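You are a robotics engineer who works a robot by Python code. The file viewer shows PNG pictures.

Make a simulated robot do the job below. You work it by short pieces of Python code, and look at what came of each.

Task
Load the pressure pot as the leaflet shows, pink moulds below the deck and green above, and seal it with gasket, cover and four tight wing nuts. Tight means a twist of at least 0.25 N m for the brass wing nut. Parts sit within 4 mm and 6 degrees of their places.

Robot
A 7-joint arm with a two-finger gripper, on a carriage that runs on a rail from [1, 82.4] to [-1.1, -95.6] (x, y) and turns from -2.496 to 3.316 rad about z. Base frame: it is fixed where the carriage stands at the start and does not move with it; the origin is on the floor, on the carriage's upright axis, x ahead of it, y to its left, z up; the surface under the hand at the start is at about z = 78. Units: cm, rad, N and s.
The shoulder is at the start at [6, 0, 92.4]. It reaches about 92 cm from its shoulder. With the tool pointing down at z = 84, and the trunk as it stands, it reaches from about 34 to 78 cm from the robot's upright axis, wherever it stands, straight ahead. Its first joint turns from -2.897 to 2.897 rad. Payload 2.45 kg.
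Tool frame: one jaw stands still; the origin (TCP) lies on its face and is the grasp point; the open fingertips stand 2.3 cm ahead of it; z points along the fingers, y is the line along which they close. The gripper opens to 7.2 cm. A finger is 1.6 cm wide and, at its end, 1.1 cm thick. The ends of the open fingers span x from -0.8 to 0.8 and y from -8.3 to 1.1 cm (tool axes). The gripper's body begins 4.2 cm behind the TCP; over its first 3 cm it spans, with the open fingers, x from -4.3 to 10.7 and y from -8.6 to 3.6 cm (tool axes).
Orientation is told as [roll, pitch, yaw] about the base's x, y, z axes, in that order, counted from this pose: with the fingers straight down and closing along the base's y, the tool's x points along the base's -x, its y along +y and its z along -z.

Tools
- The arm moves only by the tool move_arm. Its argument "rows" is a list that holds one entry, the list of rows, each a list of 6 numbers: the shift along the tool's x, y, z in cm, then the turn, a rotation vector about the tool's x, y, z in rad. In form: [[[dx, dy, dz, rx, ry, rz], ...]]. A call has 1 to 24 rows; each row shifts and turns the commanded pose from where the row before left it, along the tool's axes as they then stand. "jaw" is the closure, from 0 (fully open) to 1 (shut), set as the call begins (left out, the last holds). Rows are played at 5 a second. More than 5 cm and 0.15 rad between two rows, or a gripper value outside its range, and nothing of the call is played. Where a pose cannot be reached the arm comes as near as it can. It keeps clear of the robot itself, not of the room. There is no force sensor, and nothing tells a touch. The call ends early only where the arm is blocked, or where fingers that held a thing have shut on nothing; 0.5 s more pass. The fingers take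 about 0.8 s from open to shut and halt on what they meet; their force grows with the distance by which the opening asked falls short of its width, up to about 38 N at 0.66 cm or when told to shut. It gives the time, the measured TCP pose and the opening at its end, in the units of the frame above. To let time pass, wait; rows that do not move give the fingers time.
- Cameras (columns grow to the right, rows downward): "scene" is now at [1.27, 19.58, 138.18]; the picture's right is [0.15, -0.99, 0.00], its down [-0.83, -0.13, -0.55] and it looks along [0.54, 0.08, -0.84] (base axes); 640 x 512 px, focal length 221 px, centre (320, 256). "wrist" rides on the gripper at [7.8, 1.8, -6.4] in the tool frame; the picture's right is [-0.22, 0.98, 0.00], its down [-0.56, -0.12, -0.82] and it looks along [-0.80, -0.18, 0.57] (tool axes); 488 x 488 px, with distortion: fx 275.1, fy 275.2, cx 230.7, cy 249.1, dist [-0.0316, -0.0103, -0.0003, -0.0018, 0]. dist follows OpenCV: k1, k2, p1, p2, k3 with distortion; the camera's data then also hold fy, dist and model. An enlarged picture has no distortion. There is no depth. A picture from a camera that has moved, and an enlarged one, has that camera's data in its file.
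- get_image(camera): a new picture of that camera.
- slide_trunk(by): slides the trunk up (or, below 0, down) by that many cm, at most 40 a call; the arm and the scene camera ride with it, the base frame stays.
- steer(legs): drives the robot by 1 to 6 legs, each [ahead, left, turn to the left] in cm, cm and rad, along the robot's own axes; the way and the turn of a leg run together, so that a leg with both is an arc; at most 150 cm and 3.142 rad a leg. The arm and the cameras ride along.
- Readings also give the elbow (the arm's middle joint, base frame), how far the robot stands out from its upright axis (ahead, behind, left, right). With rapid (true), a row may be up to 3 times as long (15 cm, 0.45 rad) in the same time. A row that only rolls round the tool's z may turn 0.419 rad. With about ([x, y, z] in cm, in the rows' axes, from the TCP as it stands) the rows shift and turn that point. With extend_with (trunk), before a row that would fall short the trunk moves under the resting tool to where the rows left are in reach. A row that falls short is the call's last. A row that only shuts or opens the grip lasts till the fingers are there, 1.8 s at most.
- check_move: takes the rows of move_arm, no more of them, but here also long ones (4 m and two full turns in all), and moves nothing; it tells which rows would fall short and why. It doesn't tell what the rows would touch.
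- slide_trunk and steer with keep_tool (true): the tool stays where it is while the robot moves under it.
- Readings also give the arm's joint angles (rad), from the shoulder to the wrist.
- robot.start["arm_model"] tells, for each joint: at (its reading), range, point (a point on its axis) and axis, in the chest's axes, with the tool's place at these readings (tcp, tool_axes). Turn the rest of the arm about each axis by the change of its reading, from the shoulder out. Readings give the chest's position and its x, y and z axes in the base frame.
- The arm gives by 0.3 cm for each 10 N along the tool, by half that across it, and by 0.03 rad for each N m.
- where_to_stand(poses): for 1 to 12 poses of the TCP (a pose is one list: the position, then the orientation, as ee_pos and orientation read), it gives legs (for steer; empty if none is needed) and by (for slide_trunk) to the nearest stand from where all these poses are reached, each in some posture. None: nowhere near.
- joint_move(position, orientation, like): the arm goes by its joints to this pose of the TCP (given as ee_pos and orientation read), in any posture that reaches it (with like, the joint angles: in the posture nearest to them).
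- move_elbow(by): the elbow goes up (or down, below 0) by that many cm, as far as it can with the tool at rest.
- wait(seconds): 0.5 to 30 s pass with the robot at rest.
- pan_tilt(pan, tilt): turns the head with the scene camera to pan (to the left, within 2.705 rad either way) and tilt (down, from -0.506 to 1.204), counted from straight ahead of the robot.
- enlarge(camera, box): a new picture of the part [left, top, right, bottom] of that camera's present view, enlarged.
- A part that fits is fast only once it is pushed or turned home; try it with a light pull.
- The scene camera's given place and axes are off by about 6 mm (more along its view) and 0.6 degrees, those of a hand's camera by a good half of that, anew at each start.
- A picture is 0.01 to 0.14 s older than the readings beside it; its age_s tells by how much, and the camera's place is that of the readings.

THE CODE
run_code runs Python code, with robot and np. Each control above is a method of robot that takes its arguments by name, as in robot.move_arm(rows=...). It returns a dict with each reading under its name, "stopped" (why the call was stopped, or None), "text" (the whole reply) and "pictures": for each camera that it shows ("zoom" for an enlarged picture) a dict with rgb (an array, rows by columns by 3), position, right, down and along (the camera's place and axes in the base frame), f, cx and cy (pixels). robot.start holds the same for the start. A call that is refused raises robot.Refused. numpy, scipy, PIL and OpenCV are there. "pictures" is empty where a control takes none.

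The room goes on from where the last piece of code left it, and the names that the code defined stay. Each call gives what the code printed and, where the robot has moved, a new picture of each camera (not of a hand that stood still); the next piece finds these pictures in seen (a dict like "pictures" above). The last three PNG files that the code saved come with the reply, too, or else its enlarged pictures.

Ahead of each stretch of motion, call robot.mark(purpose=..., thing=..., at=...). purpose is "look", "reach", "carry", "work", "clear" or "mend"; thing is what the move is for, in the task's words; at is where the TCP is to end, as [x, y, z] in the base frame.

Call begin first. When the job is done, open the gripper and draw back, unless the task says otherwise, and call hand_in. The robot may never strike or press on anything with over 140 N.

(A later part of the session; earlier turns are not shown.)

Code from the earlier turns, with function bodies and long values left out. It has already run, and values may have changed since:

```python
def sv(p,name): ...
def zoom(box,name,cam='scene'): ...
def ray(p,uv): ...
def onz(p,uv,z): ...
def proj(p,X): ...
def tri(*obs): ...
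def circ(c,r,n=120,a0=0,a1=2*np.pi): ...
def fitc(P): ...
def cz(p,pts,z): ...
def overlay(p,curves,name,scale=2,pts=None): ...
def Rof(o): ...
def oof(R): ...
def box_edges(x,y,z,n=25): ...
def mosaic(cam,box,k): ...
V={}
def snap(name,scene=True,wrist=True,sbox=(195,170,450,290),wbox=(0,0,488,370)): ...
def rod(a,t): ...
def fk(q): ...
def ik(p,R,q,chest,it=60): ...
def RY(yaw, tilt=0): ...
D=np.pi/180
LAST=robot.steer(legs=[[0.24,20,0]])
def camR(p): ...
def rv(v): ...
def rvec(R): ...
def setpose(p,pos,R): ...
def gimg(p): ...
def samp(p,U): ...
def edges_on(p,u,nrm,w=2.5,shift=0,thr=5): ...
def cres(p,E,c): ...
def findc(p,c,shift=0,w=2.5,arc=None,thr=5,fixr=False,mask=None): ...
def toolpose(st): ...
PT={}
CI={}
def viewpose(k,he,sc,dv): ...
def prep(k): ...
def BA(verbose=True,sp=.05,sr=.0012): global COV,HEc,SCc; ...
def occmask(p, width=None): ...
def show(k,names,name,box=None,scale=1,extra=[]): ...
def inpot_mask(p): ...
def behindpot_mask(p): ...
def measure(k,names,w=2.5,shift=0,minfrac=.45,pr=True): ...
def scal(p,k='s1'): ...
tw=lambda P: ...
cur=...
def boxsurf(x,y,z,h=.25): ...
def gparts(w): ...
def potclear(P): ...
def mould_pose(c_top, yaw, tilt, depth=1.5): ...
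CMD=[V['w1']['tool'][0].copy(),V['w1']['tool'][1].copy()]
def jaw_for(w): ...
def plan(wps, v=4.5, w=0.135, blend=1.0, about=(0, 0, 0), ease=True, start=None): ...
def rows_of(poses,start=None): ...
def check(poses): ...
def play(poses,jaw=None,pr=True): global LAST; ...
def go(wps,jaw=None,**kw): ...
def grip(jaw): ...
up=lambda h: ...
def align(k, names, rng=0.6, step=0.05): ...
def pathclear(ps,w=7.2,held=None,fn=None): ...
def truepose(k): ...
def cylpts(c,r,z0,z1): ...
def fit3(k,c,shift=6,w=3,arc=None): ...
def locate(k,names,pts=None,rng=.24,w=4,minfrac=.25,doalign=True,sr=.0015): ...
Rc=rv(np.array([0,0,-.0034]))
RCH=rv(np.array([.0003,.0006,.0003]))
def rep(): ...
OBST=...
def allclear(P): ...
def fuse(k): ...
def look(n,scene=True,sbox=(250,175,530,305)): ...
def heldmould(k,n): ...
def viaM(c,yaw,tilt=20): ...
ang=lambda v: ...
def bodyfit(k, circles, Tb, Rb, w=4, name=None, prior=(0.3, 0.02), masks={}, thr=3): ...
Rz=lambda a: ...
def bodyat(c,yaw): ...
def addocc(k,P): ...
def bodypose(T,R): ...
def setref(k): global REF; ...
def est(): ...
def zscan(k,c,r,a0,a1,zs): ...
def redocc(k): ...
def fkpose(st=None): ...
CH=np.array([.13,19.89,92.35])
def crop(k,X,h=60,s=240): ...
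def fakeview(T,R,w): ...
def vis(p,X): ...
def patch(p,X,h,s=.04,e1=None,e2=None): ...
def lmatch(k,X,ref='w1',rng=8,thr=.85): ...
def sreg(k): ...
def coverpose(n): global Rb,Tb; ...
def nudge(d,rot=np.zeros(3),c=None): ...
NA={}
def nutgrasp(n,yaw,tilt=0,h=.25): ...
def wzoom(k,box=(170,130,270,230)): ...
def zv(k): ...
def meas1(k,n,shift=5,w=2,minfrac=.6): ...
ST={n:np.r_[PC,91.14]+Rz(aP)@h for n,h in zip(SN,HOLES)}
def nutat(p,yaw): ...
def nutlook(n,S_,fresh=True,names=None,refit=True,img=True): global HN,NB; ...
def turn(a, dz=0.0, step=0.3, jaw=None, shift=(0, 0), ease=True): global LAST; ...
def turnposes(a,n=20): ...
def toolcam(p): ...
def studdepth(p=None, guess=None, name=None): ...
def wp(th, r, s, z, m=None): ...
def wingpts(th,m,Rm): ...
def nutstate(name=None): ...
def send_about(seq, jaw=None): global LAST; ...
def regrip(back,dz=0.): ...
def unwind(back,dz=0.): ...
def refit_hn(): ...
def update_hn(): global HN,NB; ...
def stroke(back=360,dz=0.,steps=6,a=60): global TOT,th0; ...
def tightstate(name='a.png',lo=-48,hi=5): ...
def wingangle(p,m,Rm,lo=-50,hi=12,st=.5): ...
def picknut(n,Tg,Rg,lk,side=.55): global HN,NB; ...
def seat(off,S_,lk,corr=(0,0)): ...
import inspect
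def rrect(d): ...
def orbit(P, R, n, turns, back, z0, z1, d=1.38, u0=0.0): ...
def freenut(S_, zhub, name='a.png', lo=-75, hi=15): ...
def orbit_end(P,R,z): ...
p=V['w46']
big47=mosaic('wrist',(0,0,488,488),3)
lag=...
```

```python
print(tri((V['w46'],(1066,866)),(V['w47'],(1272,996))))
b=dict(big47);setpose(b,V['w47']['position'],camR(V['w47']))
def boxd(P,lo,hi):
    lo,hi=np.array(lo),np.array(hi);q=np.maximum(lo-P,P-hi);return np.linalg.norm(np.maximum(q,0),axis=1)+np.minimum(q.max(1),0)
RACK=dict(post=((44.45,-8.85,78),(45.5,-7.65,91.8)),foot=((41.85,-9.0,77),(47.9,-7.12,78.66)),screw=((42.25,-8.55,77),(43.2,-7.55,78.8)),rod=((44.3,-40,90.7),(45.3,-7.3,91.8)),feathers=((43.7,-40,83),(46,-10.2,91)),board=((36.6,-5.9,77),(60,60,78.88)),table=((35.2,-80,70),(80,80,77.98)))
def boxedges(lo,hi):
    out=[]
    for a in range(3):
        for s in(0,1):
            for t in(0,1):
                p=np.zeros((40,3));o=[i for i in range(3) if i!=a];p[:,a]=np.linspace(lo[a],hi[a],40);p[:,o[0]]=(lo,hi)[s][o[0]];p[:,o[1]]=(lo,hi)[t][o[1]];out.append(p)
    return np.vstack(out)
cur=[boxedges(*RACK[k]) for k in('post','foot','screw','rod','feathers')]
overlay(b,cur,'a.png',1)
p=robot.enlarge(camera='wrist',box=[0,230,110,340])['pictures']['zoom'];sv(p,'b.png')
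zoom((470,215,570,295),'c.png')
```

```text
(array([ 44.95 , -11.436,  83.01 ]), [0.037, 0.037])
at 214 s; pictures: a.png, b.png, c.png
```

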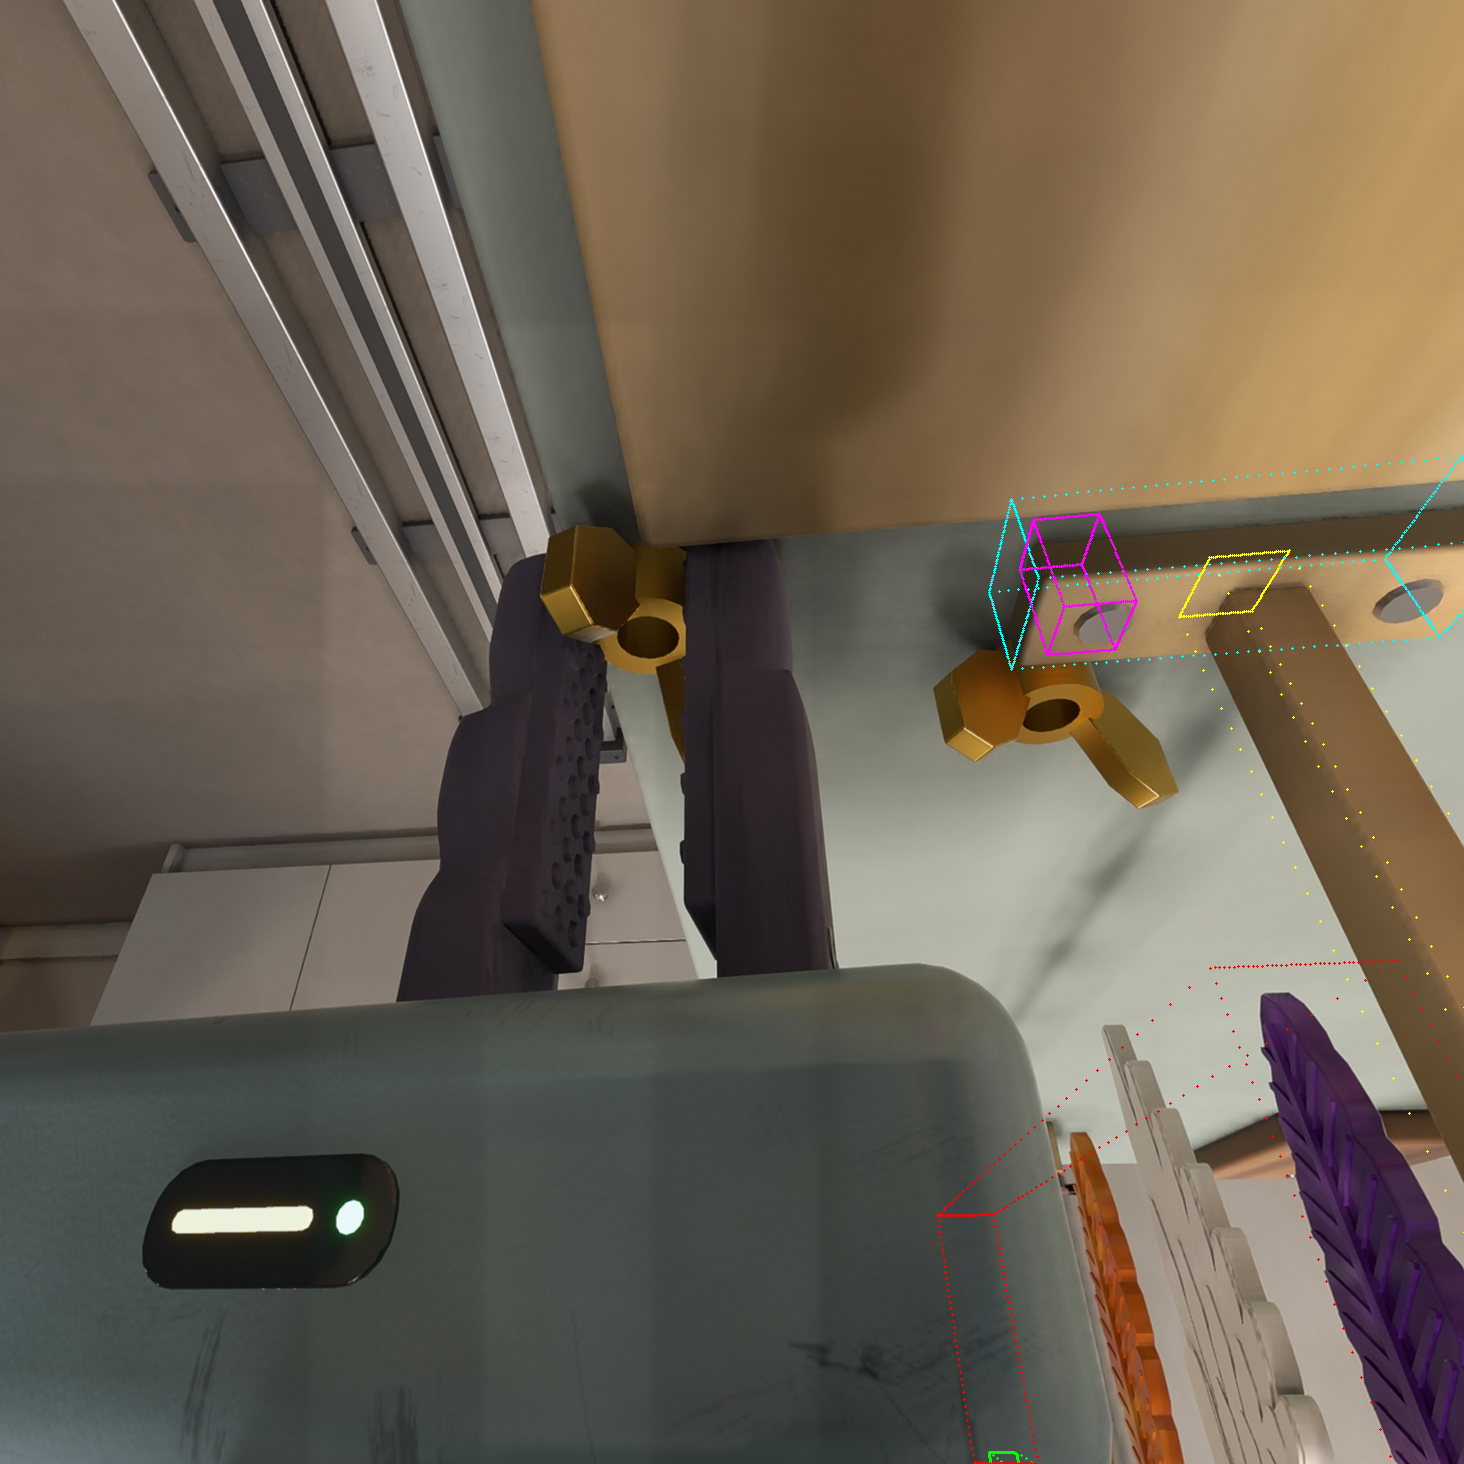

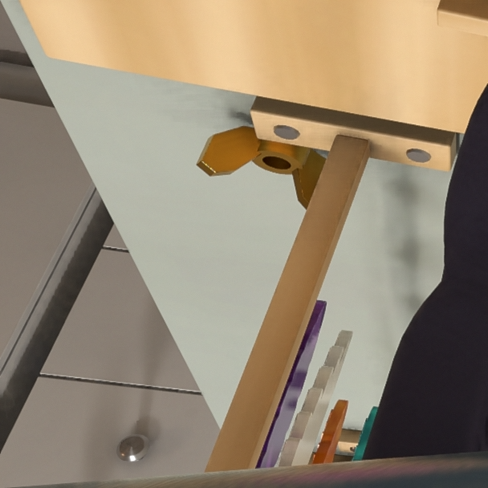

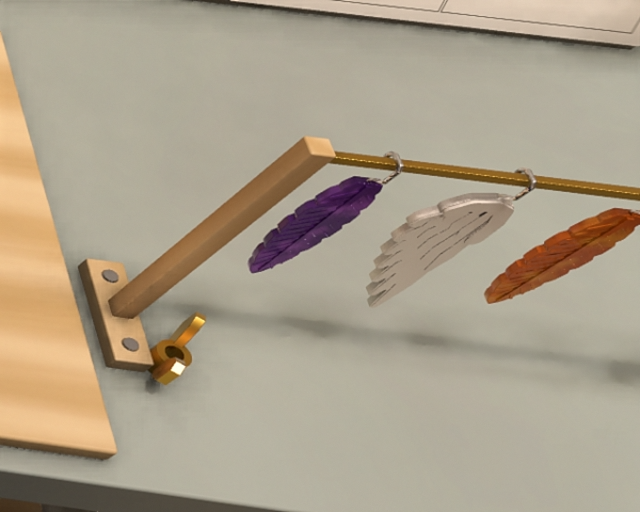

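```python
RACK['feathers']=((44.3,-40,82),(45.6,-10.1,91))
def rackclear(P): return np.min([boxd(P,*b) for b in RACK.values()],axis=0)
def clear2(P): return np.minimum(rackclear(P),allclear(P))
PT['nd']=np.array([42.42,-9.77,79.082]);YD=NA['nd']-np.pi
def wingpinch(tilt,r=1.42,z=79.12,yaw=None):
    yaw=YD if yaw is None else yaw;R=RY(yaw,-tilt*D);u=np.array([np.cos(yaw),np.sin(yaw),0]);P=PT['nd']-u*r;P[2]=z
    return P-R@np.array([0,-.2,2.3]),R
for tl in(10,14,17,20,24):
    T,R=wingpinch(tl);print(tl,T,{k:round(float(rackclear(P@R.T+T).min()),2) for k,P in gparts(2.4).items()},{k:round(float(rackclear(P@R.T+T+R[:,1]*.7).min()),2) for k,P in gparts(2.4).items()})
Tg,Rg=wingpinch(19);u=np.array([np.cos(YD),np.sin(YD),0])
T,R=CMD;p0=(T+R[:,1]*.5+up(.4),R);H=Tg+Rg[:,1]*.9-u*1.6+up(1.6)
ps=[p0]+plan([(T+R[:,1]*.7+up(4.3),R),(np.array([44,6,96.5]),RY(-44*D,-9*D)),(np.array([38.2,-3,90]),RY(-33*D,-18*D)),(H-u*1.2+up(2)+[0,.5,0],Rg,3.5),(H,Rg,1.6)],blend=1.3,w=.145,start=p0)
save=list(CMD);CMD[:]=ps[2];pc=pathclear(ps[3:],3.1,fn=clear2);CMD[:]=save;print(len(ps),pc,check(ps+[(Tg,Rg)]));print(np.array([np.r_[t,oof(r)/D] for t,r in ps]).round(1))
```

```text
10 [40.966 -8.658 81.385] {'fing': 0.39, 'body': 1.22, 'cam': 6.44, 'conn': -0.51, 'wrist': 0.27} {'fing': 0.35, 'body': 1.22, 'cam': 6.35, 'conn': -0.52, 'wrist': -0.06}
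14 [40.832 -8.577 81.352] {'fing': 0.4, 'body': 1.69, 'cam': 5.89, 'conn': -0.29, 'wrist': 0.86} {'fing': 0.35, 'body': 1.69, 'cam': 5.78, 'conn': -0.27, 'wrist': 0.56}
17 [40.732 -8.517 81.32 ] {'fing': 0.42, 'body': 2.05, 'cam': 5.49, 'conn': 0.06, 'wrist': 1.32} {'fing': 0.32, 'body': 2.05, 'cam': 5.35, 'conn': 0.01, 'wrist': 1.03}
20 [40.635 -8.458 81.281] {'fing': 0.4, 'body': 2.41, 'cam': 5.1, 'conn': 0.41, 'wrist': 1.79} {'fing': 0.29, 'body': 2.41, 'cam': 4.94, 'conn': 0.38, 'wrist': 1.54}
24 [40.507 -8.381 81.221] {'fing': 0.38, 'body': 2.88, 'cam': 4.6, 'conn': 0.95, 'wrist': 2.44} {'fing': 0.26, 'body': 2.88, 'cam': 4.4, 'conn': 0.94, 'wrist': 2.2}
14 {'fing': 1.58, 'body': 3.79, 'cam': 7.07, 'conn': 1.75, 'wrist': 2.6} every row is in reach
[[ 56.9  22.3  92.9   0.    0.  -57. ]
 [ 57.   22.4  94.5   0.   -0.  -57. ]
 [ 55.8  20.8  96.7   0.1  -0.9 -55.7]
 [ 53.   17.4  96.7   0.2  -2.8 -53. ]
 [ 50.3  13.9  96.6   0.3  -4.7 -50.2]
 [ 47.5  10.4  96.6   0.2  -6.6 -47.5]
 [ 44.8   6.9  96.4   0.1  -8.6 -44.6]
 [ 42.5   3.6  94.8   0.2 -11.4 -41.1]
 [ 40.4   0.4  92.5   0.2 -14.6 -37.2]
 [ 38.7  -2.6  90.1   0.1 -17.4 -33.7]
 [ 38.5  -4.5  87.2   0.  -18.6 -32. ]
 [ 38.9  -5.9  84.7   0.  -19.  -31.2]
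 [ 39.5  -6.6  83.4  -0.  -19.  -31.1]
 [ 39.8  -6.9  82.9  -0.  -19.  -31.1]]
at 214 s; pictures: scene, wrist
```

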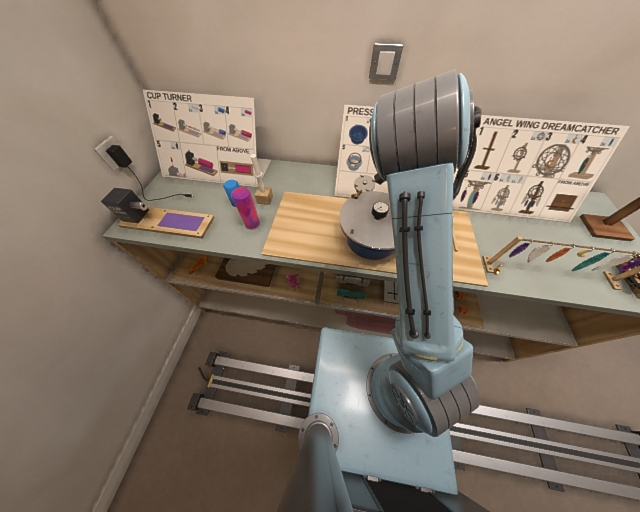

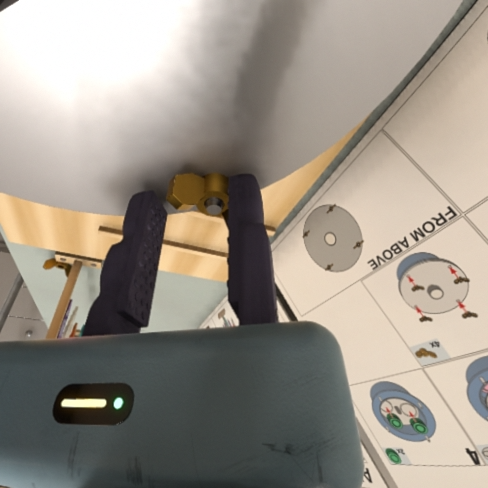

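```python
T,R=V['w45']['tool'];G=gparts(1.44);p=V['s45'];uu=proj(p,T).astype(int);print(uu,p['rgb'].shape)
box=(max(uu[0]-200,0),0,min(uu[0]+450,p['rgb'].shape[1]),uu[1]+100)
show('s45',[],'a.png',box,2,extra=[boxedges((-4.3,-2.5,-9),(-2,2.5,-4.6))[::4]@R.T+T,circ([0,0,-7.2],4.3,60)@R.T+T,circ([0,0,-11],5,60)@R.T+T])
```

```text
[944 354] (780, 1680, 3)
at 214 s; pictures: a.png
```

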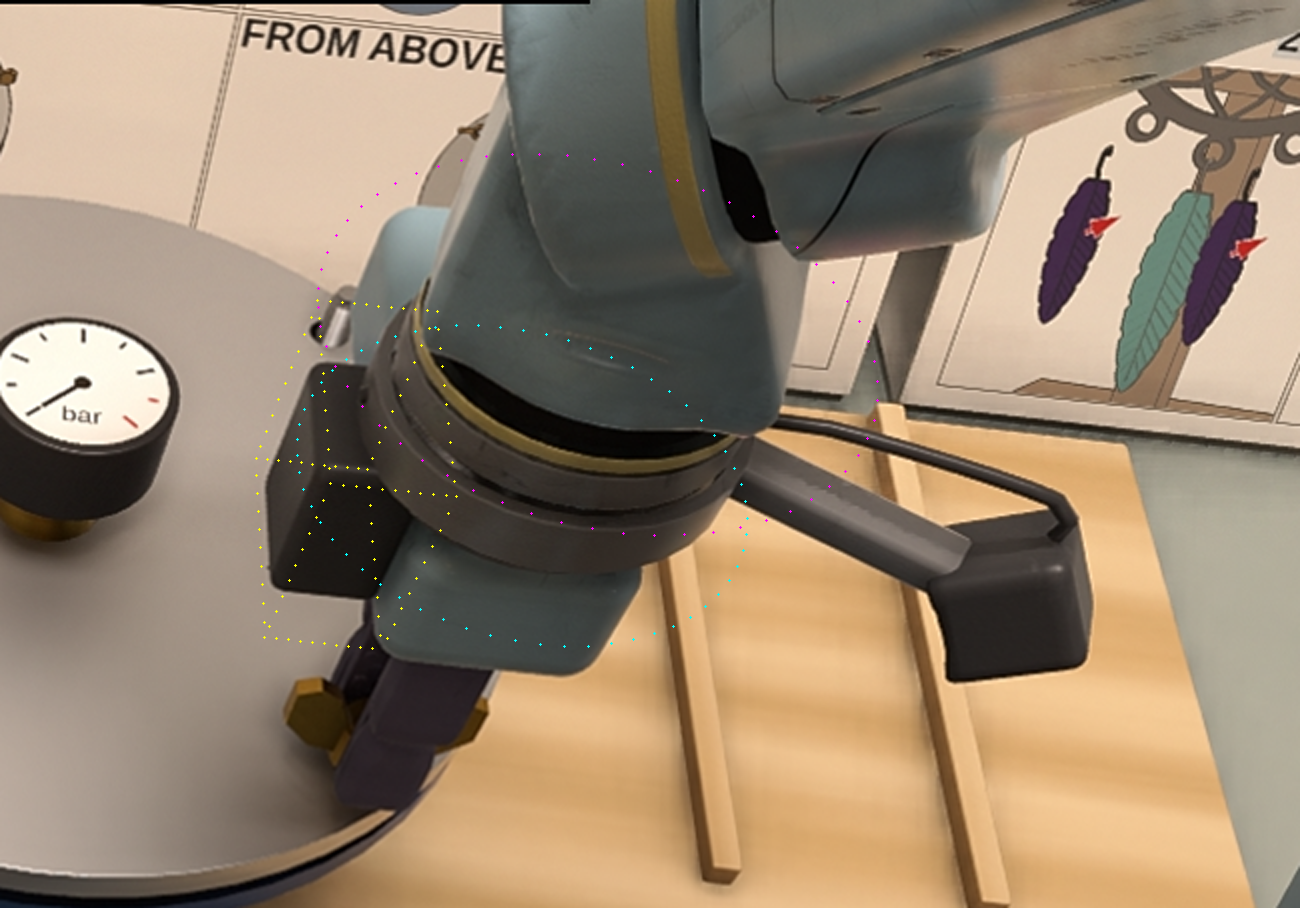

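```python
TL=23;Tg,Rg=wingpinch(TL)
T,R=CMD;p0=(T+R[:,1]*.5+up(.4),R);H=Tg+Rg[:,1]*.9-u*1.5+up(1.5)
ps=[p0]+plan([(T+R[:,1]*.7+up(4.3),R),(np.array([44,6,96.5]),RY(-44*D,-11*D)),(np.array([38.2,-3,90]),RY(-33*D,-21*D)),(H-u*1.2+up(2)+[0,.5,0],Rg,3.5),(H,Rg,1.6)],blend=1.3,w=.145,start=p0)
save=list(CMD);CMD[:]=ps[2];pc=pathclear(ps[3:],3.1,fn=clear2);CMD[:]=save;t=check(ps+[(Tg,Rg)]);print(len(ps),pc,t)
if min(pc.values())>1 and t.startswith('every'):
    robot.mark(purpose='reach',thing='wing nut',at=Tg.round(1).tolist())
    play(ps);rep();look(50,scene=False);wzoom('w50',(150,110,280,240))
    print(fit3('w50',CI['ndb'],8,2),truepose('w50')[0]-CMD[0]);show('w50',['ndb'],'a.png',extra=[boxedges(*RACK[k]) for k in('post','foot')])
    overlay(zv('w50'),[circ(PT['nd'],.431,30),wingpts(0,PT['nd'],RY(YD))[0]],'b.png',2)
```

```text
14 {'fing': 1.43, 'body': 4.17, 'cam': 6.43, 'conn': 2.21, 'wrist': 3.19} every row is in reach
t 217.7 T [39.62 -6.65 82.96] err [-0.1    0.204  0.223] rot [ 4.399  3.672 -7.82 ] w 3.13 q [0.391, 0.431, -0.361, 2.337, 1.522, 0.239, -1.745] chest [0.11, 19.81, 92.49] cmd-fk [ 0.276 19.629 92.171] stop None
  fk [39.574 -6.593 82.916] fk-cmd [-0.146  0.261  0.179] [ 4.235  1.475 -6.021]
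(array([42.51 , -9.689, 79.082,  0.413]), np.float64(0.44), np.float64(0.26)) [-0.179  0.256  0.185]
at 218 s; pictures: scene, wrist, a.png, b.png
```

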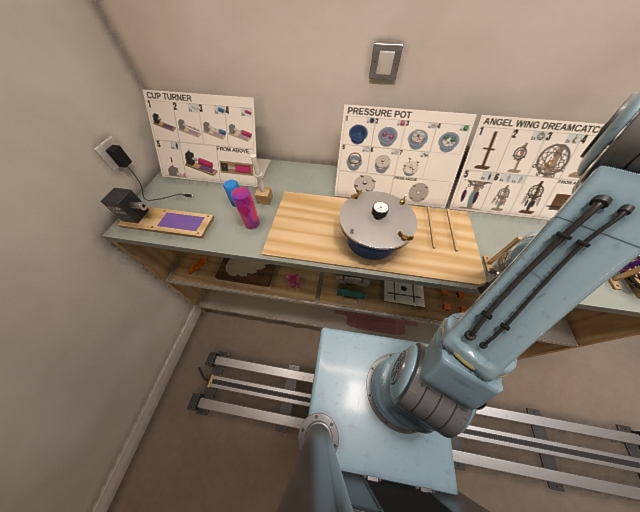

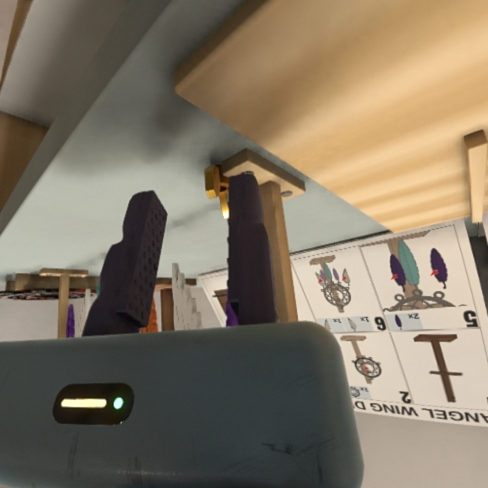

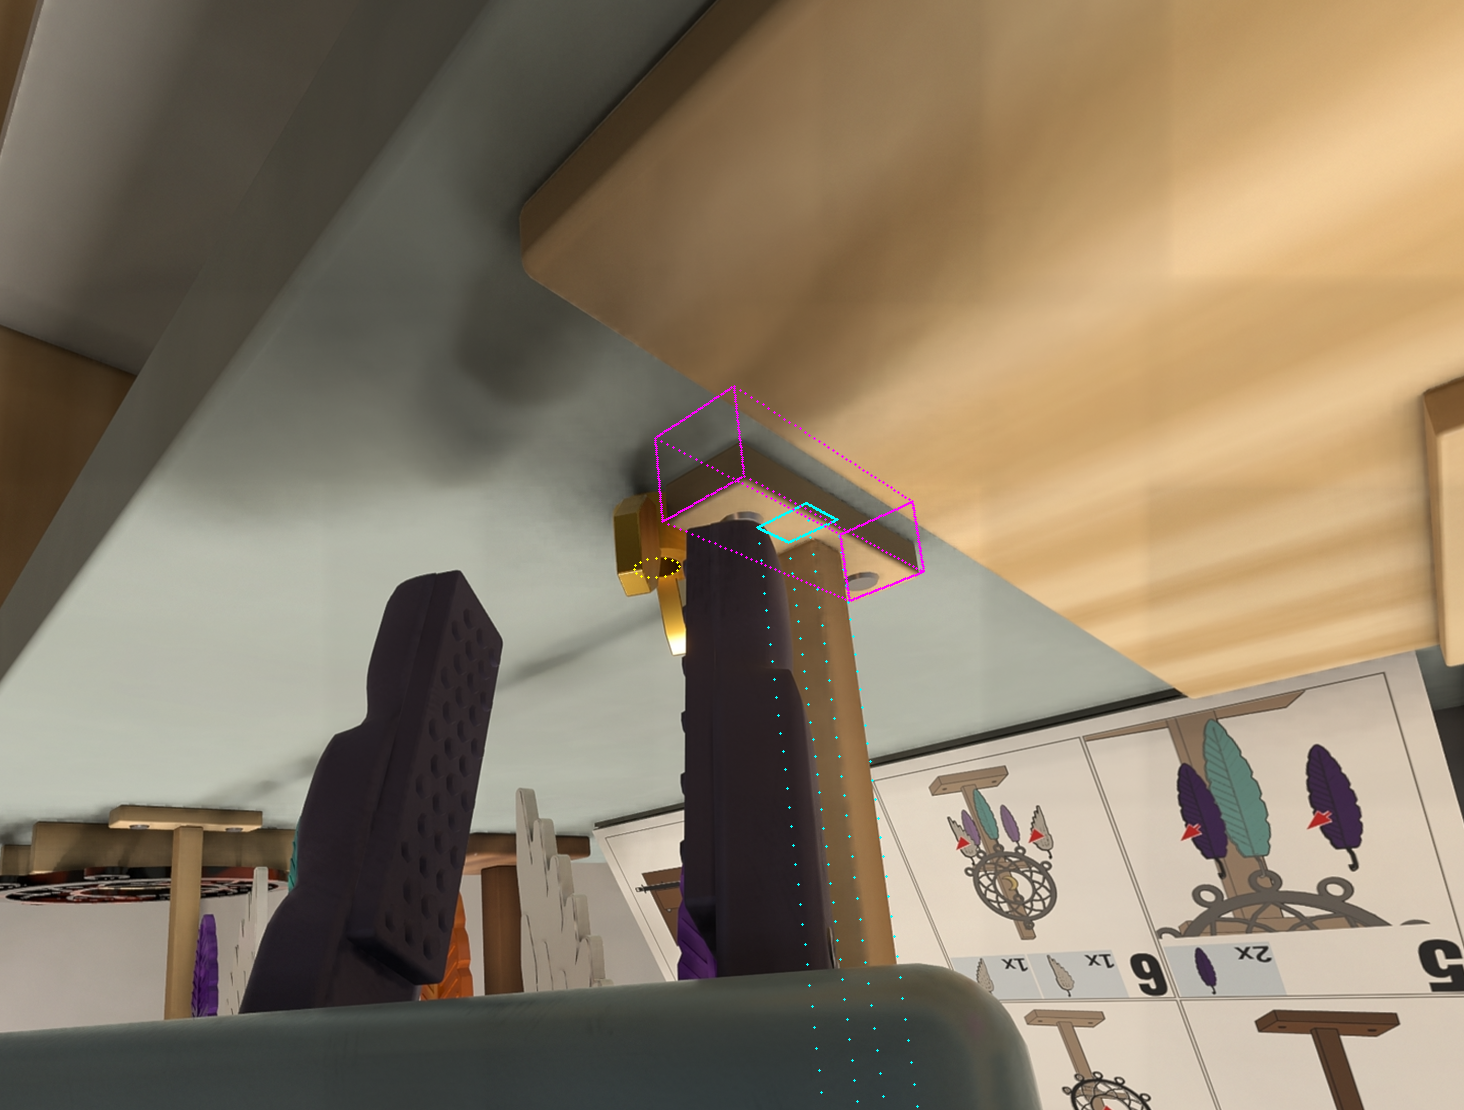

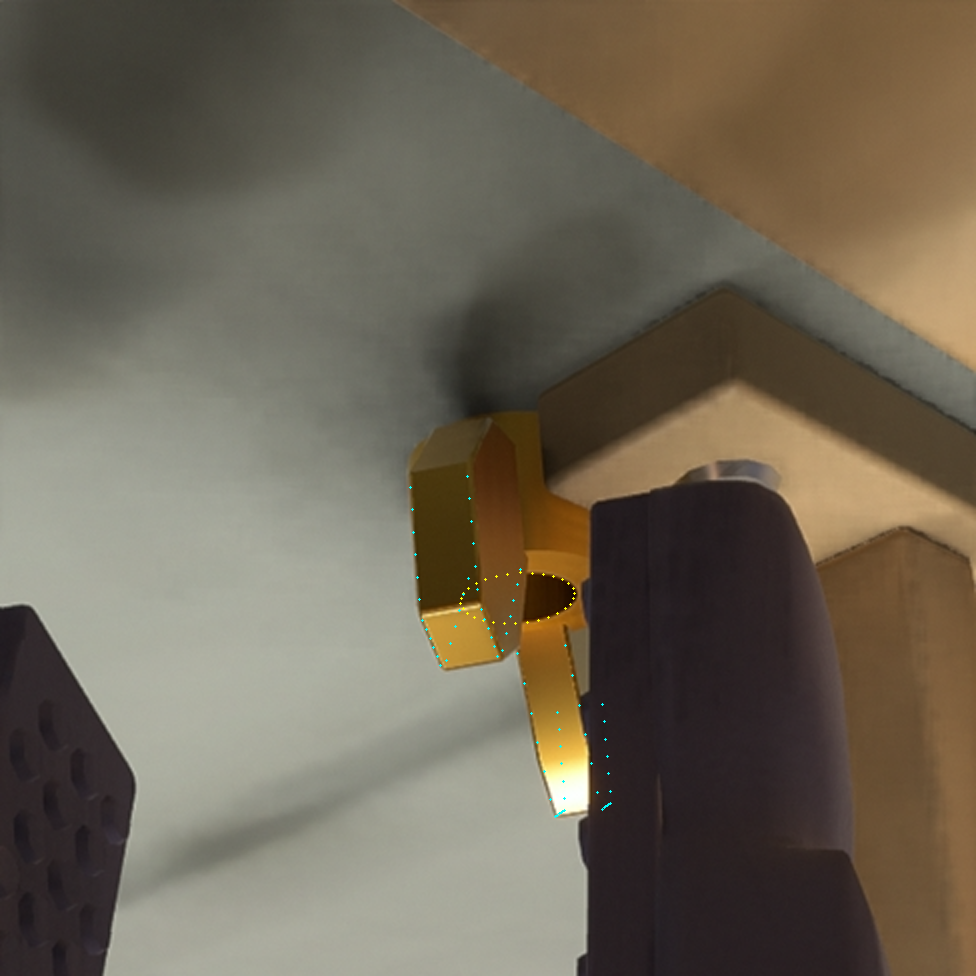

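```python
CMD[0]=CMD[0]+[-.12,.2,.06]
Tg2=Tg-Rg[:,1]*.08
ps=plan([(Tg+Rg[:,1]*.45-u*.35+up(.35),Rg,1.1),(Tg2,Rg,.5)]);pc=pathclear(ps,2.2,fn=rackclear);t=check(ps);print(len(ps),pc,t)
if t.startswith('every'):
    play(ps,jaw_for(2.2));T,R=rep();print('vs goal',T-Tg,R.T@(T-Tg))
    look(51,scene=False);wzoom('w51',(150,110,280,240));overlay(zv('w51'),[circ(PT['nd'],.431,30),wingpts(0,PT['nd'],RY(YD))[0],circ(PT['nd']-up(1.1),.785,40)],'b.png',2);show('w51',[],'a.png',extra=[boxedges(*RACK[k]) for k in('post','foot')])
```

```text
5 {'fing': 0.41, 'body': 2.76, 'cam': 4.75, 'conn': 0.84, 'wrist': 2.31} every row is in reach
t 219.1 T [40.7  -8.63 81.52] err [ 0.203 -0.162  0.283] rot [-4.482 -0.29  -6.164] w 2.23 q [0.41, 0.499, -0.367, 2.285, 1.599, 0.265, -1.841] chest [0.1, 19.82, 92.49] cmd-fk [ 0.02  19.899 92.169] stop None
  fk [40.608 -8.477 81.418] fk-cmd [ 0.11  -0.009  0.181] [-4.471  0.905 -7.337]
vs goal [ 0.069 -0.077  0.181] [-0.162 -0.031 -0.127]
at 219 s; pictures: scene, wrist, b.png, a.png
```

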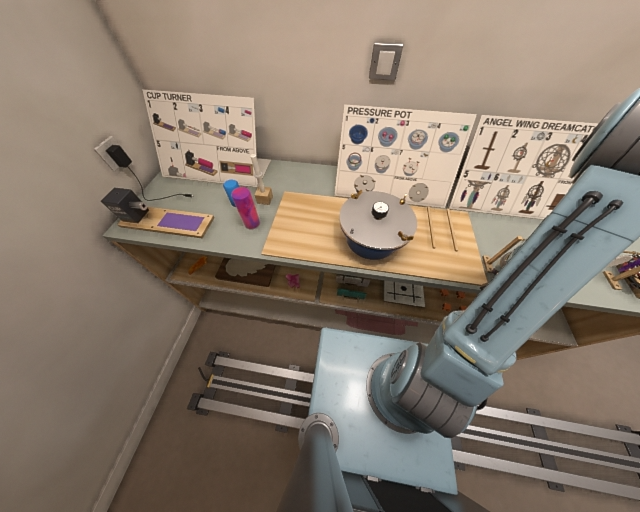

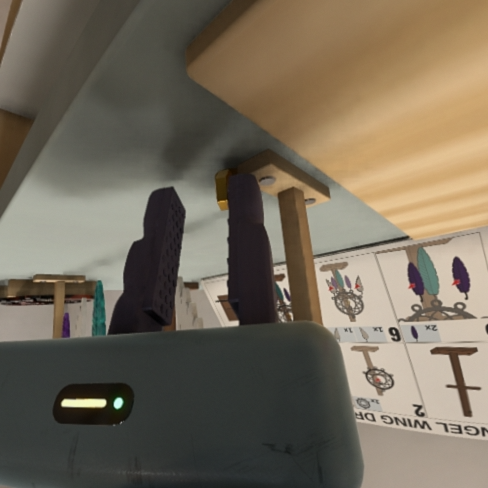

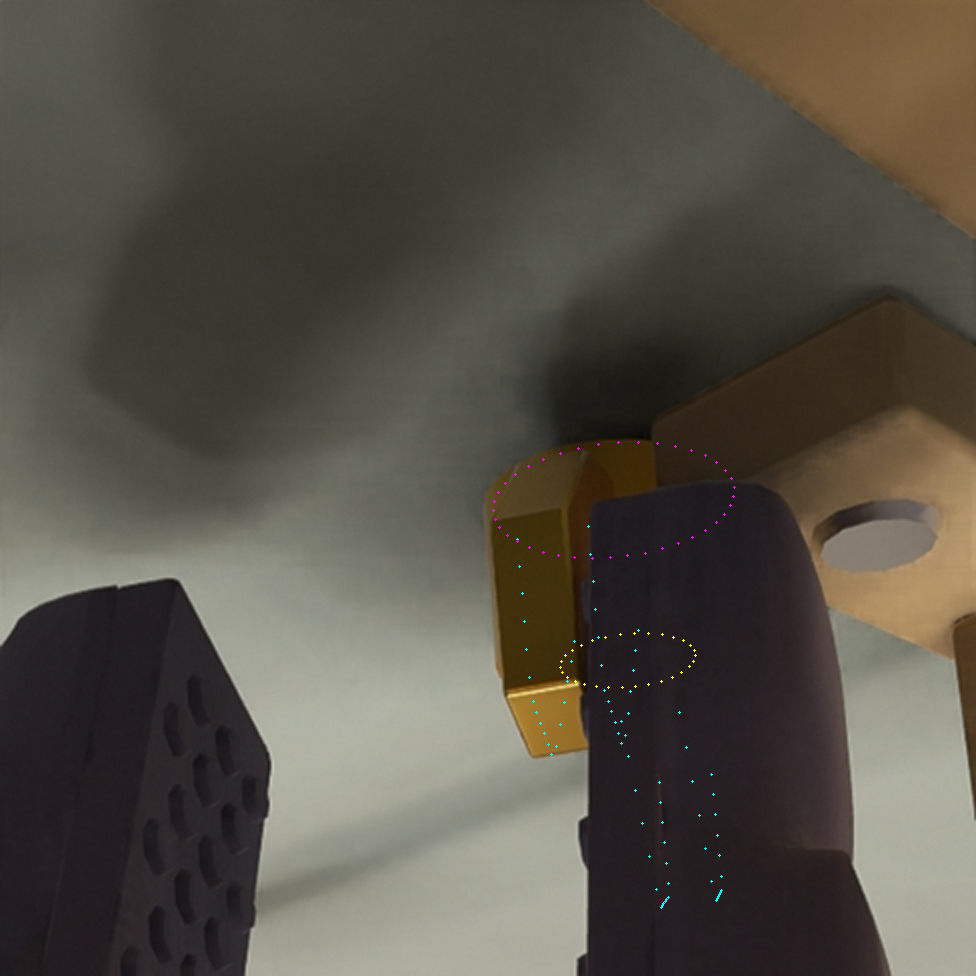

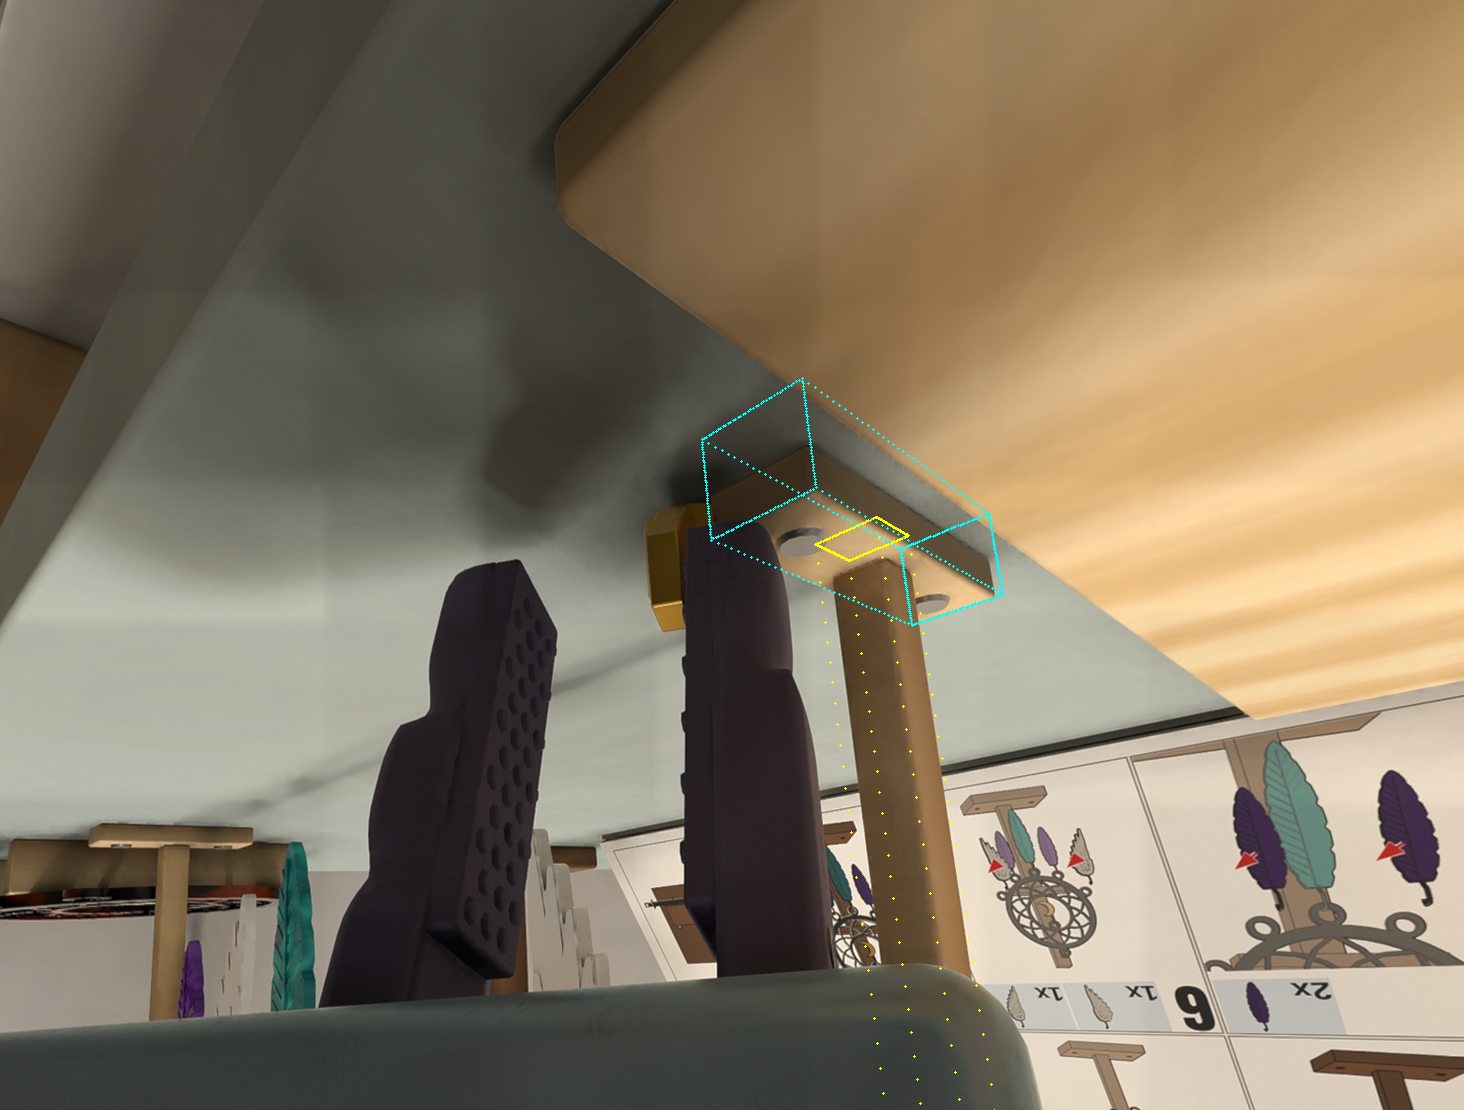

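```python
grip(1.0);T,R=rep()
look(52,scene=False);wzoom('w52',(150,110,280,240));overlay(zv('w52'),[circ(PT['nd'],.431,30),wingpts(0,PT['nd'],RY(YD))[0],circ(PT['nd']-up(1.1),.785,40)],'b.png',2)
print(R.T@(PT['nd']-T),R.T@[0,0,-1])
z52=dict(robot.enlarge(camera='wrist',box=[190,145,270,225])['pictures']['zoom']);z52['cx']-=.5;z52['cy']-=.5;toolcam(z52);overlay(z52,[],'a.png',2)
```

```text
t 220.1 T [40.69 -8.65 81.53] err [ 0.193 -0.182  0.293] rot [-4.749  1.045 -7.554] w 0.44 q [0.41, 0.499, -0.367, 2.285, 1.599, 0.265, -1.841] chest [0.09, 19.82, 92.49] cmd-fk [ 0.02  19.899 92.169] stop None
  fk [40.608 -8.477 81.418] fk-cmd [ 0.11  -0.009  0.181] [-4.471  0.905 -7.337]
[-1.127 -0.143  3.02 ] [0.392 0.004 0.92 ]
at 220 s; pictures: scene, wrist, b.png, a.png
```

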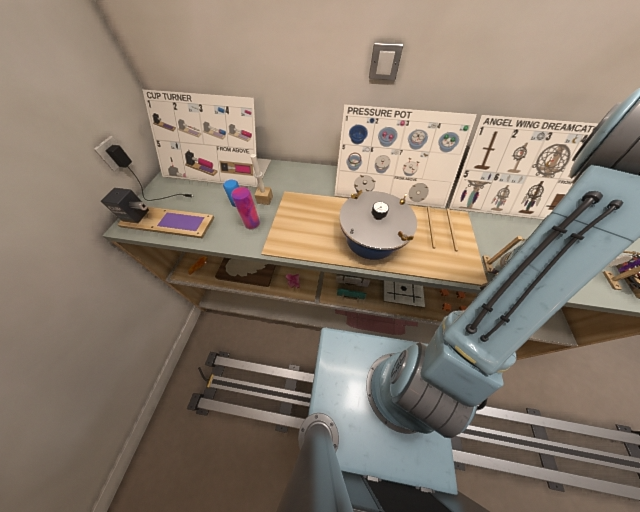

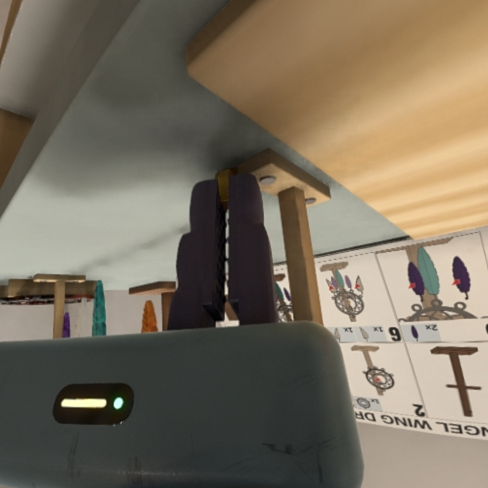

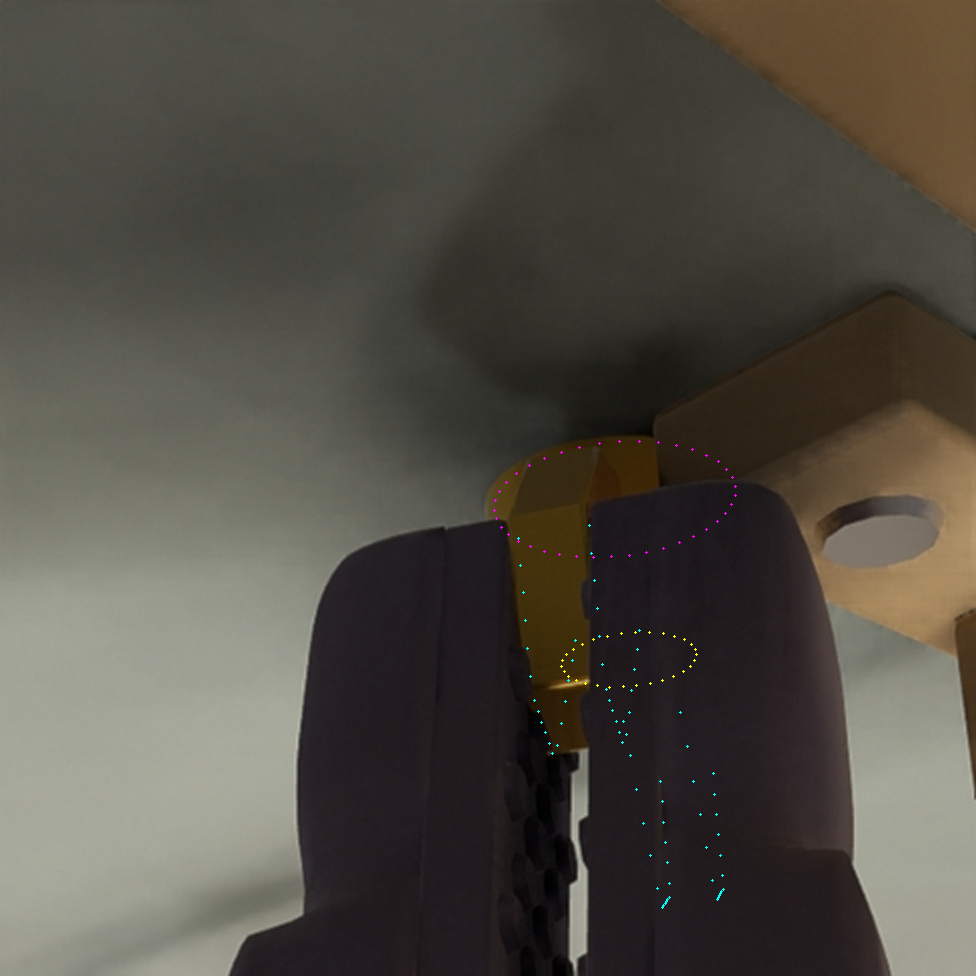

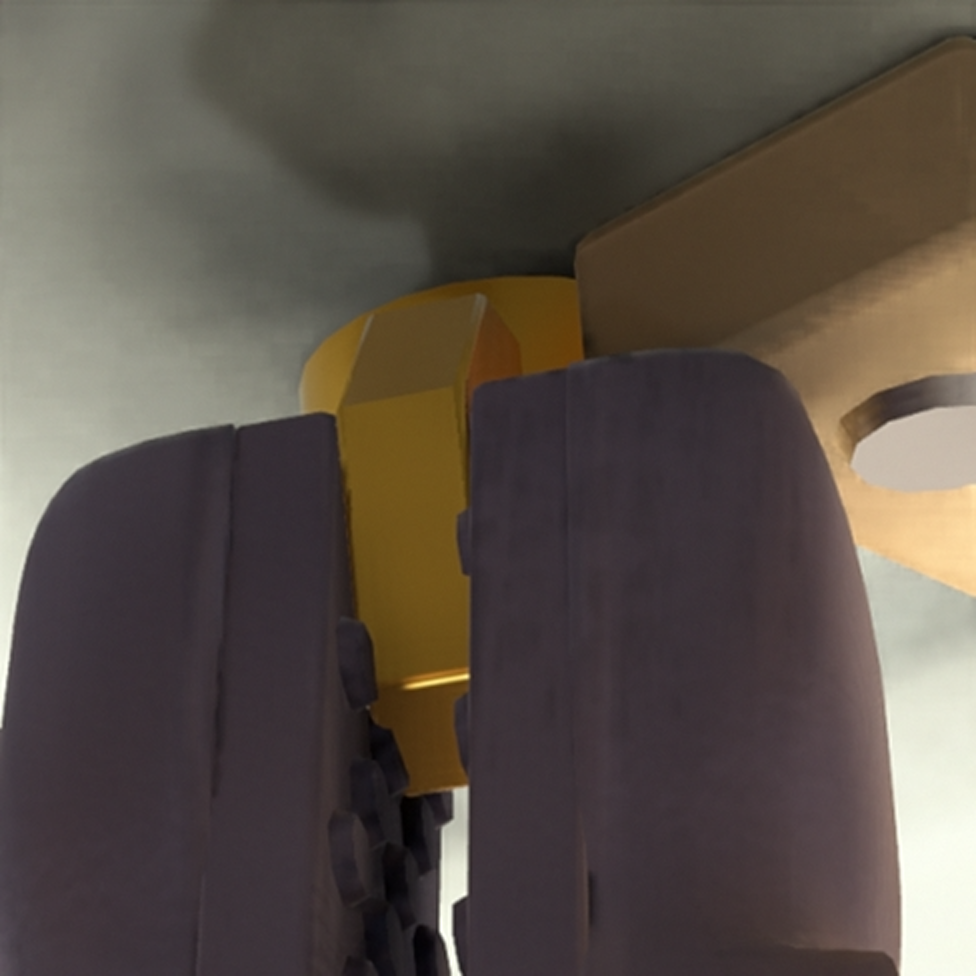

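```python
AX=np.array([.392,0,.92]);HN=np.array([-1.12,-.2,3.03]);NB=HN+1.1*AX
def nutat(p,yaw):R=RY(yaw*D,-23.05*D);return np.array(p,float)-R@NB,R
def simq(ps,q=None):
    q=np.array(LAST['joint angles'] if q is None else q,float);out=[]
    for T,R in ps:
        for it in range(40):
            x,Rf,P,A=fk(q);e=np.r_[Rc.T@(T-CH)-x,30*rvec((RCH@Rc).T@R@Rf.T)];J=np.vstack([np.cross(A,x-P).T,30*A.T])
            dq=J.T@np.linalg.solve(J@J.T+.5*np.eye(6),e);q+=dq*min(1,.04/max(abs(dq).max(),1e-9))
        out.append(q.copy())
    return np.array(out)
RN=RY(0,-23.05*D).T@RY(0)
held=np.vstack([boxsurf((-2.1,2.1),(-.2,.2),(-2.3,-.6)),circ([0,0,0],.785,30)])@RN.T+NB
S_='NL';P0=CMD[0]+CMD[1]@NB;y0=YD/D;print(P0)
ps=plan([(*nutat(P0+[-.35,-.1,1.7],y0),1.5),(*nutat([40.2,-6,84],y0+10),3.6),nutat([39.5,5,92],5),nutat([39.5,16,94.4],35),nutat(np.r_[ST[S_][:2]+[-.3,-1.2],93.7],88),(*nutat(ST[S_]+up(1.8),90),1.5),(*nutat(ST[S_]+up(.9),90),.5)],blend=1.3,w=.145,about=NB)
print(len(ps),pathclear(ps,.44,held,clear2),pathclear(ps,.44,held,rackclear),check(ps));save=list(CMD);CMD[:]=ps[1];print(pathclear(ps[2:],.44,held,clear2));CMD[:]=save
print(np.c_[np.array([np.r_[t+r@NB,oof(r)[2]/D] for t,r in ps]).round(1),simq(ps).round(2)])
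```

```text
[42.289 -9.784 77.786]
21 {'fing': 0.59, 'body': 2.7, 'cam': 4.67, 'conn': 0.74, 'wrist': 2.14, 'held': -0.01} {'fing': 0.59, 'body': 2.79, 'cam': 4.92, 'conn': 0.87, 'wrist': 2.34, 'held': -0.01} every row is in reach
{'fing': 2.51, 'body': 4.01, 'cam': 4.67, 'conn': 1.97, 'wrist': 3.21, 'held': 0.89}
[[ 42.2   -9.8   78.3  -31.1    0.42   0.49  -0.36   2.29   1.55   0.27  -1.8 ]
 [ 41.7   -9.4   79.9  -29.8    0.41   0.44  -0.38   2.3    1.38   0.28  -1.67]
 [ 40.9   -7.6   82.1  -25.2    0.36   0.36  -0.42   2.33   1.19   0.32  -1.58]
 [ 40.2   -5.3   84.4  -19.5    0.29   0.28  -0.48   2.36   1.     0.36  -1.51]
 [ 40.    -2.3   86.7  -12.2    0.21   0.19  -0.52   2.38   0.81   0.41  -1.42]
 [ 39.8    0.9   89.    -4.8    0.12   0.1   -0.54   2.39   0.61   0.47  -1.33]
 [ 39.6    4.    91.2    2.7    0.06   0.02  -0.53   2.39   0.43   0.54  -1.25]
 [ 39.5    7.    92.4   10.6    0.03  -0.03  -0.49   2.39   0.35   0.6   -1.27]
 [ 39.5   10.    93.1   18.7   -0.01  -0.06  -0.46   2.4    0.32   0.65  -1.34]
 [ 39.5   13.    93.7   26.9   -0.05  -0.08  -0.43   2.39   0.3    0.71  -1.41]
 [ 39.5   16.    94.3   35.    -0.09  -0.09  -0.4    2.38   0.28   0.76  -1.48]
 [ 39.8   18.9   94.3   43.2   -0.14  -0.08  -0.37   2.37   0.29   0.79  -1.57]
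 [ 40.1   21.8   94.2   51.3   -0.18  -0.06  -0.34   2.35   0.31   0.82  -1.66]
 [ 40.3   24.8   94.1   59.5   -0.22  -0.03  -0.31   2.33   0.32   0.86  -1.75]
 [ 40.6   27.7   94.    67.6   -0.26   0.01  -0.28   2.3    0.32   0.9   -1.83]
 [ 40.9   30.6   93.9   75.7   -0.29   0.04  -0.24   2.26   0.32   0.94  -1.91]
 [ 41.2   33.5   93.7   83.8   -0.32   0.09  -0.2    2.21   0.31   0.98  -1.99]
 [ 41.5   35.5   93.3   88.9   -0.34   0.12  -0.18   2.18   0.3    0.99  -2.03]
 [ 41.6   36.2   92.7   90.    -0.35   0.14  -0.17   2.17   0.32   0.98  -2.04]
 [ 41.6   36.2   92.2   90.    -0.35   0.15  -0.17   2.18   0.33   0.96  -2.05]
 [ 41.6   36.2   92.    90.    -0.35   0.15  -0.17   2.18   0.34   0.96  -2.06]]
at 220 s; pictures: scene, wrist
```

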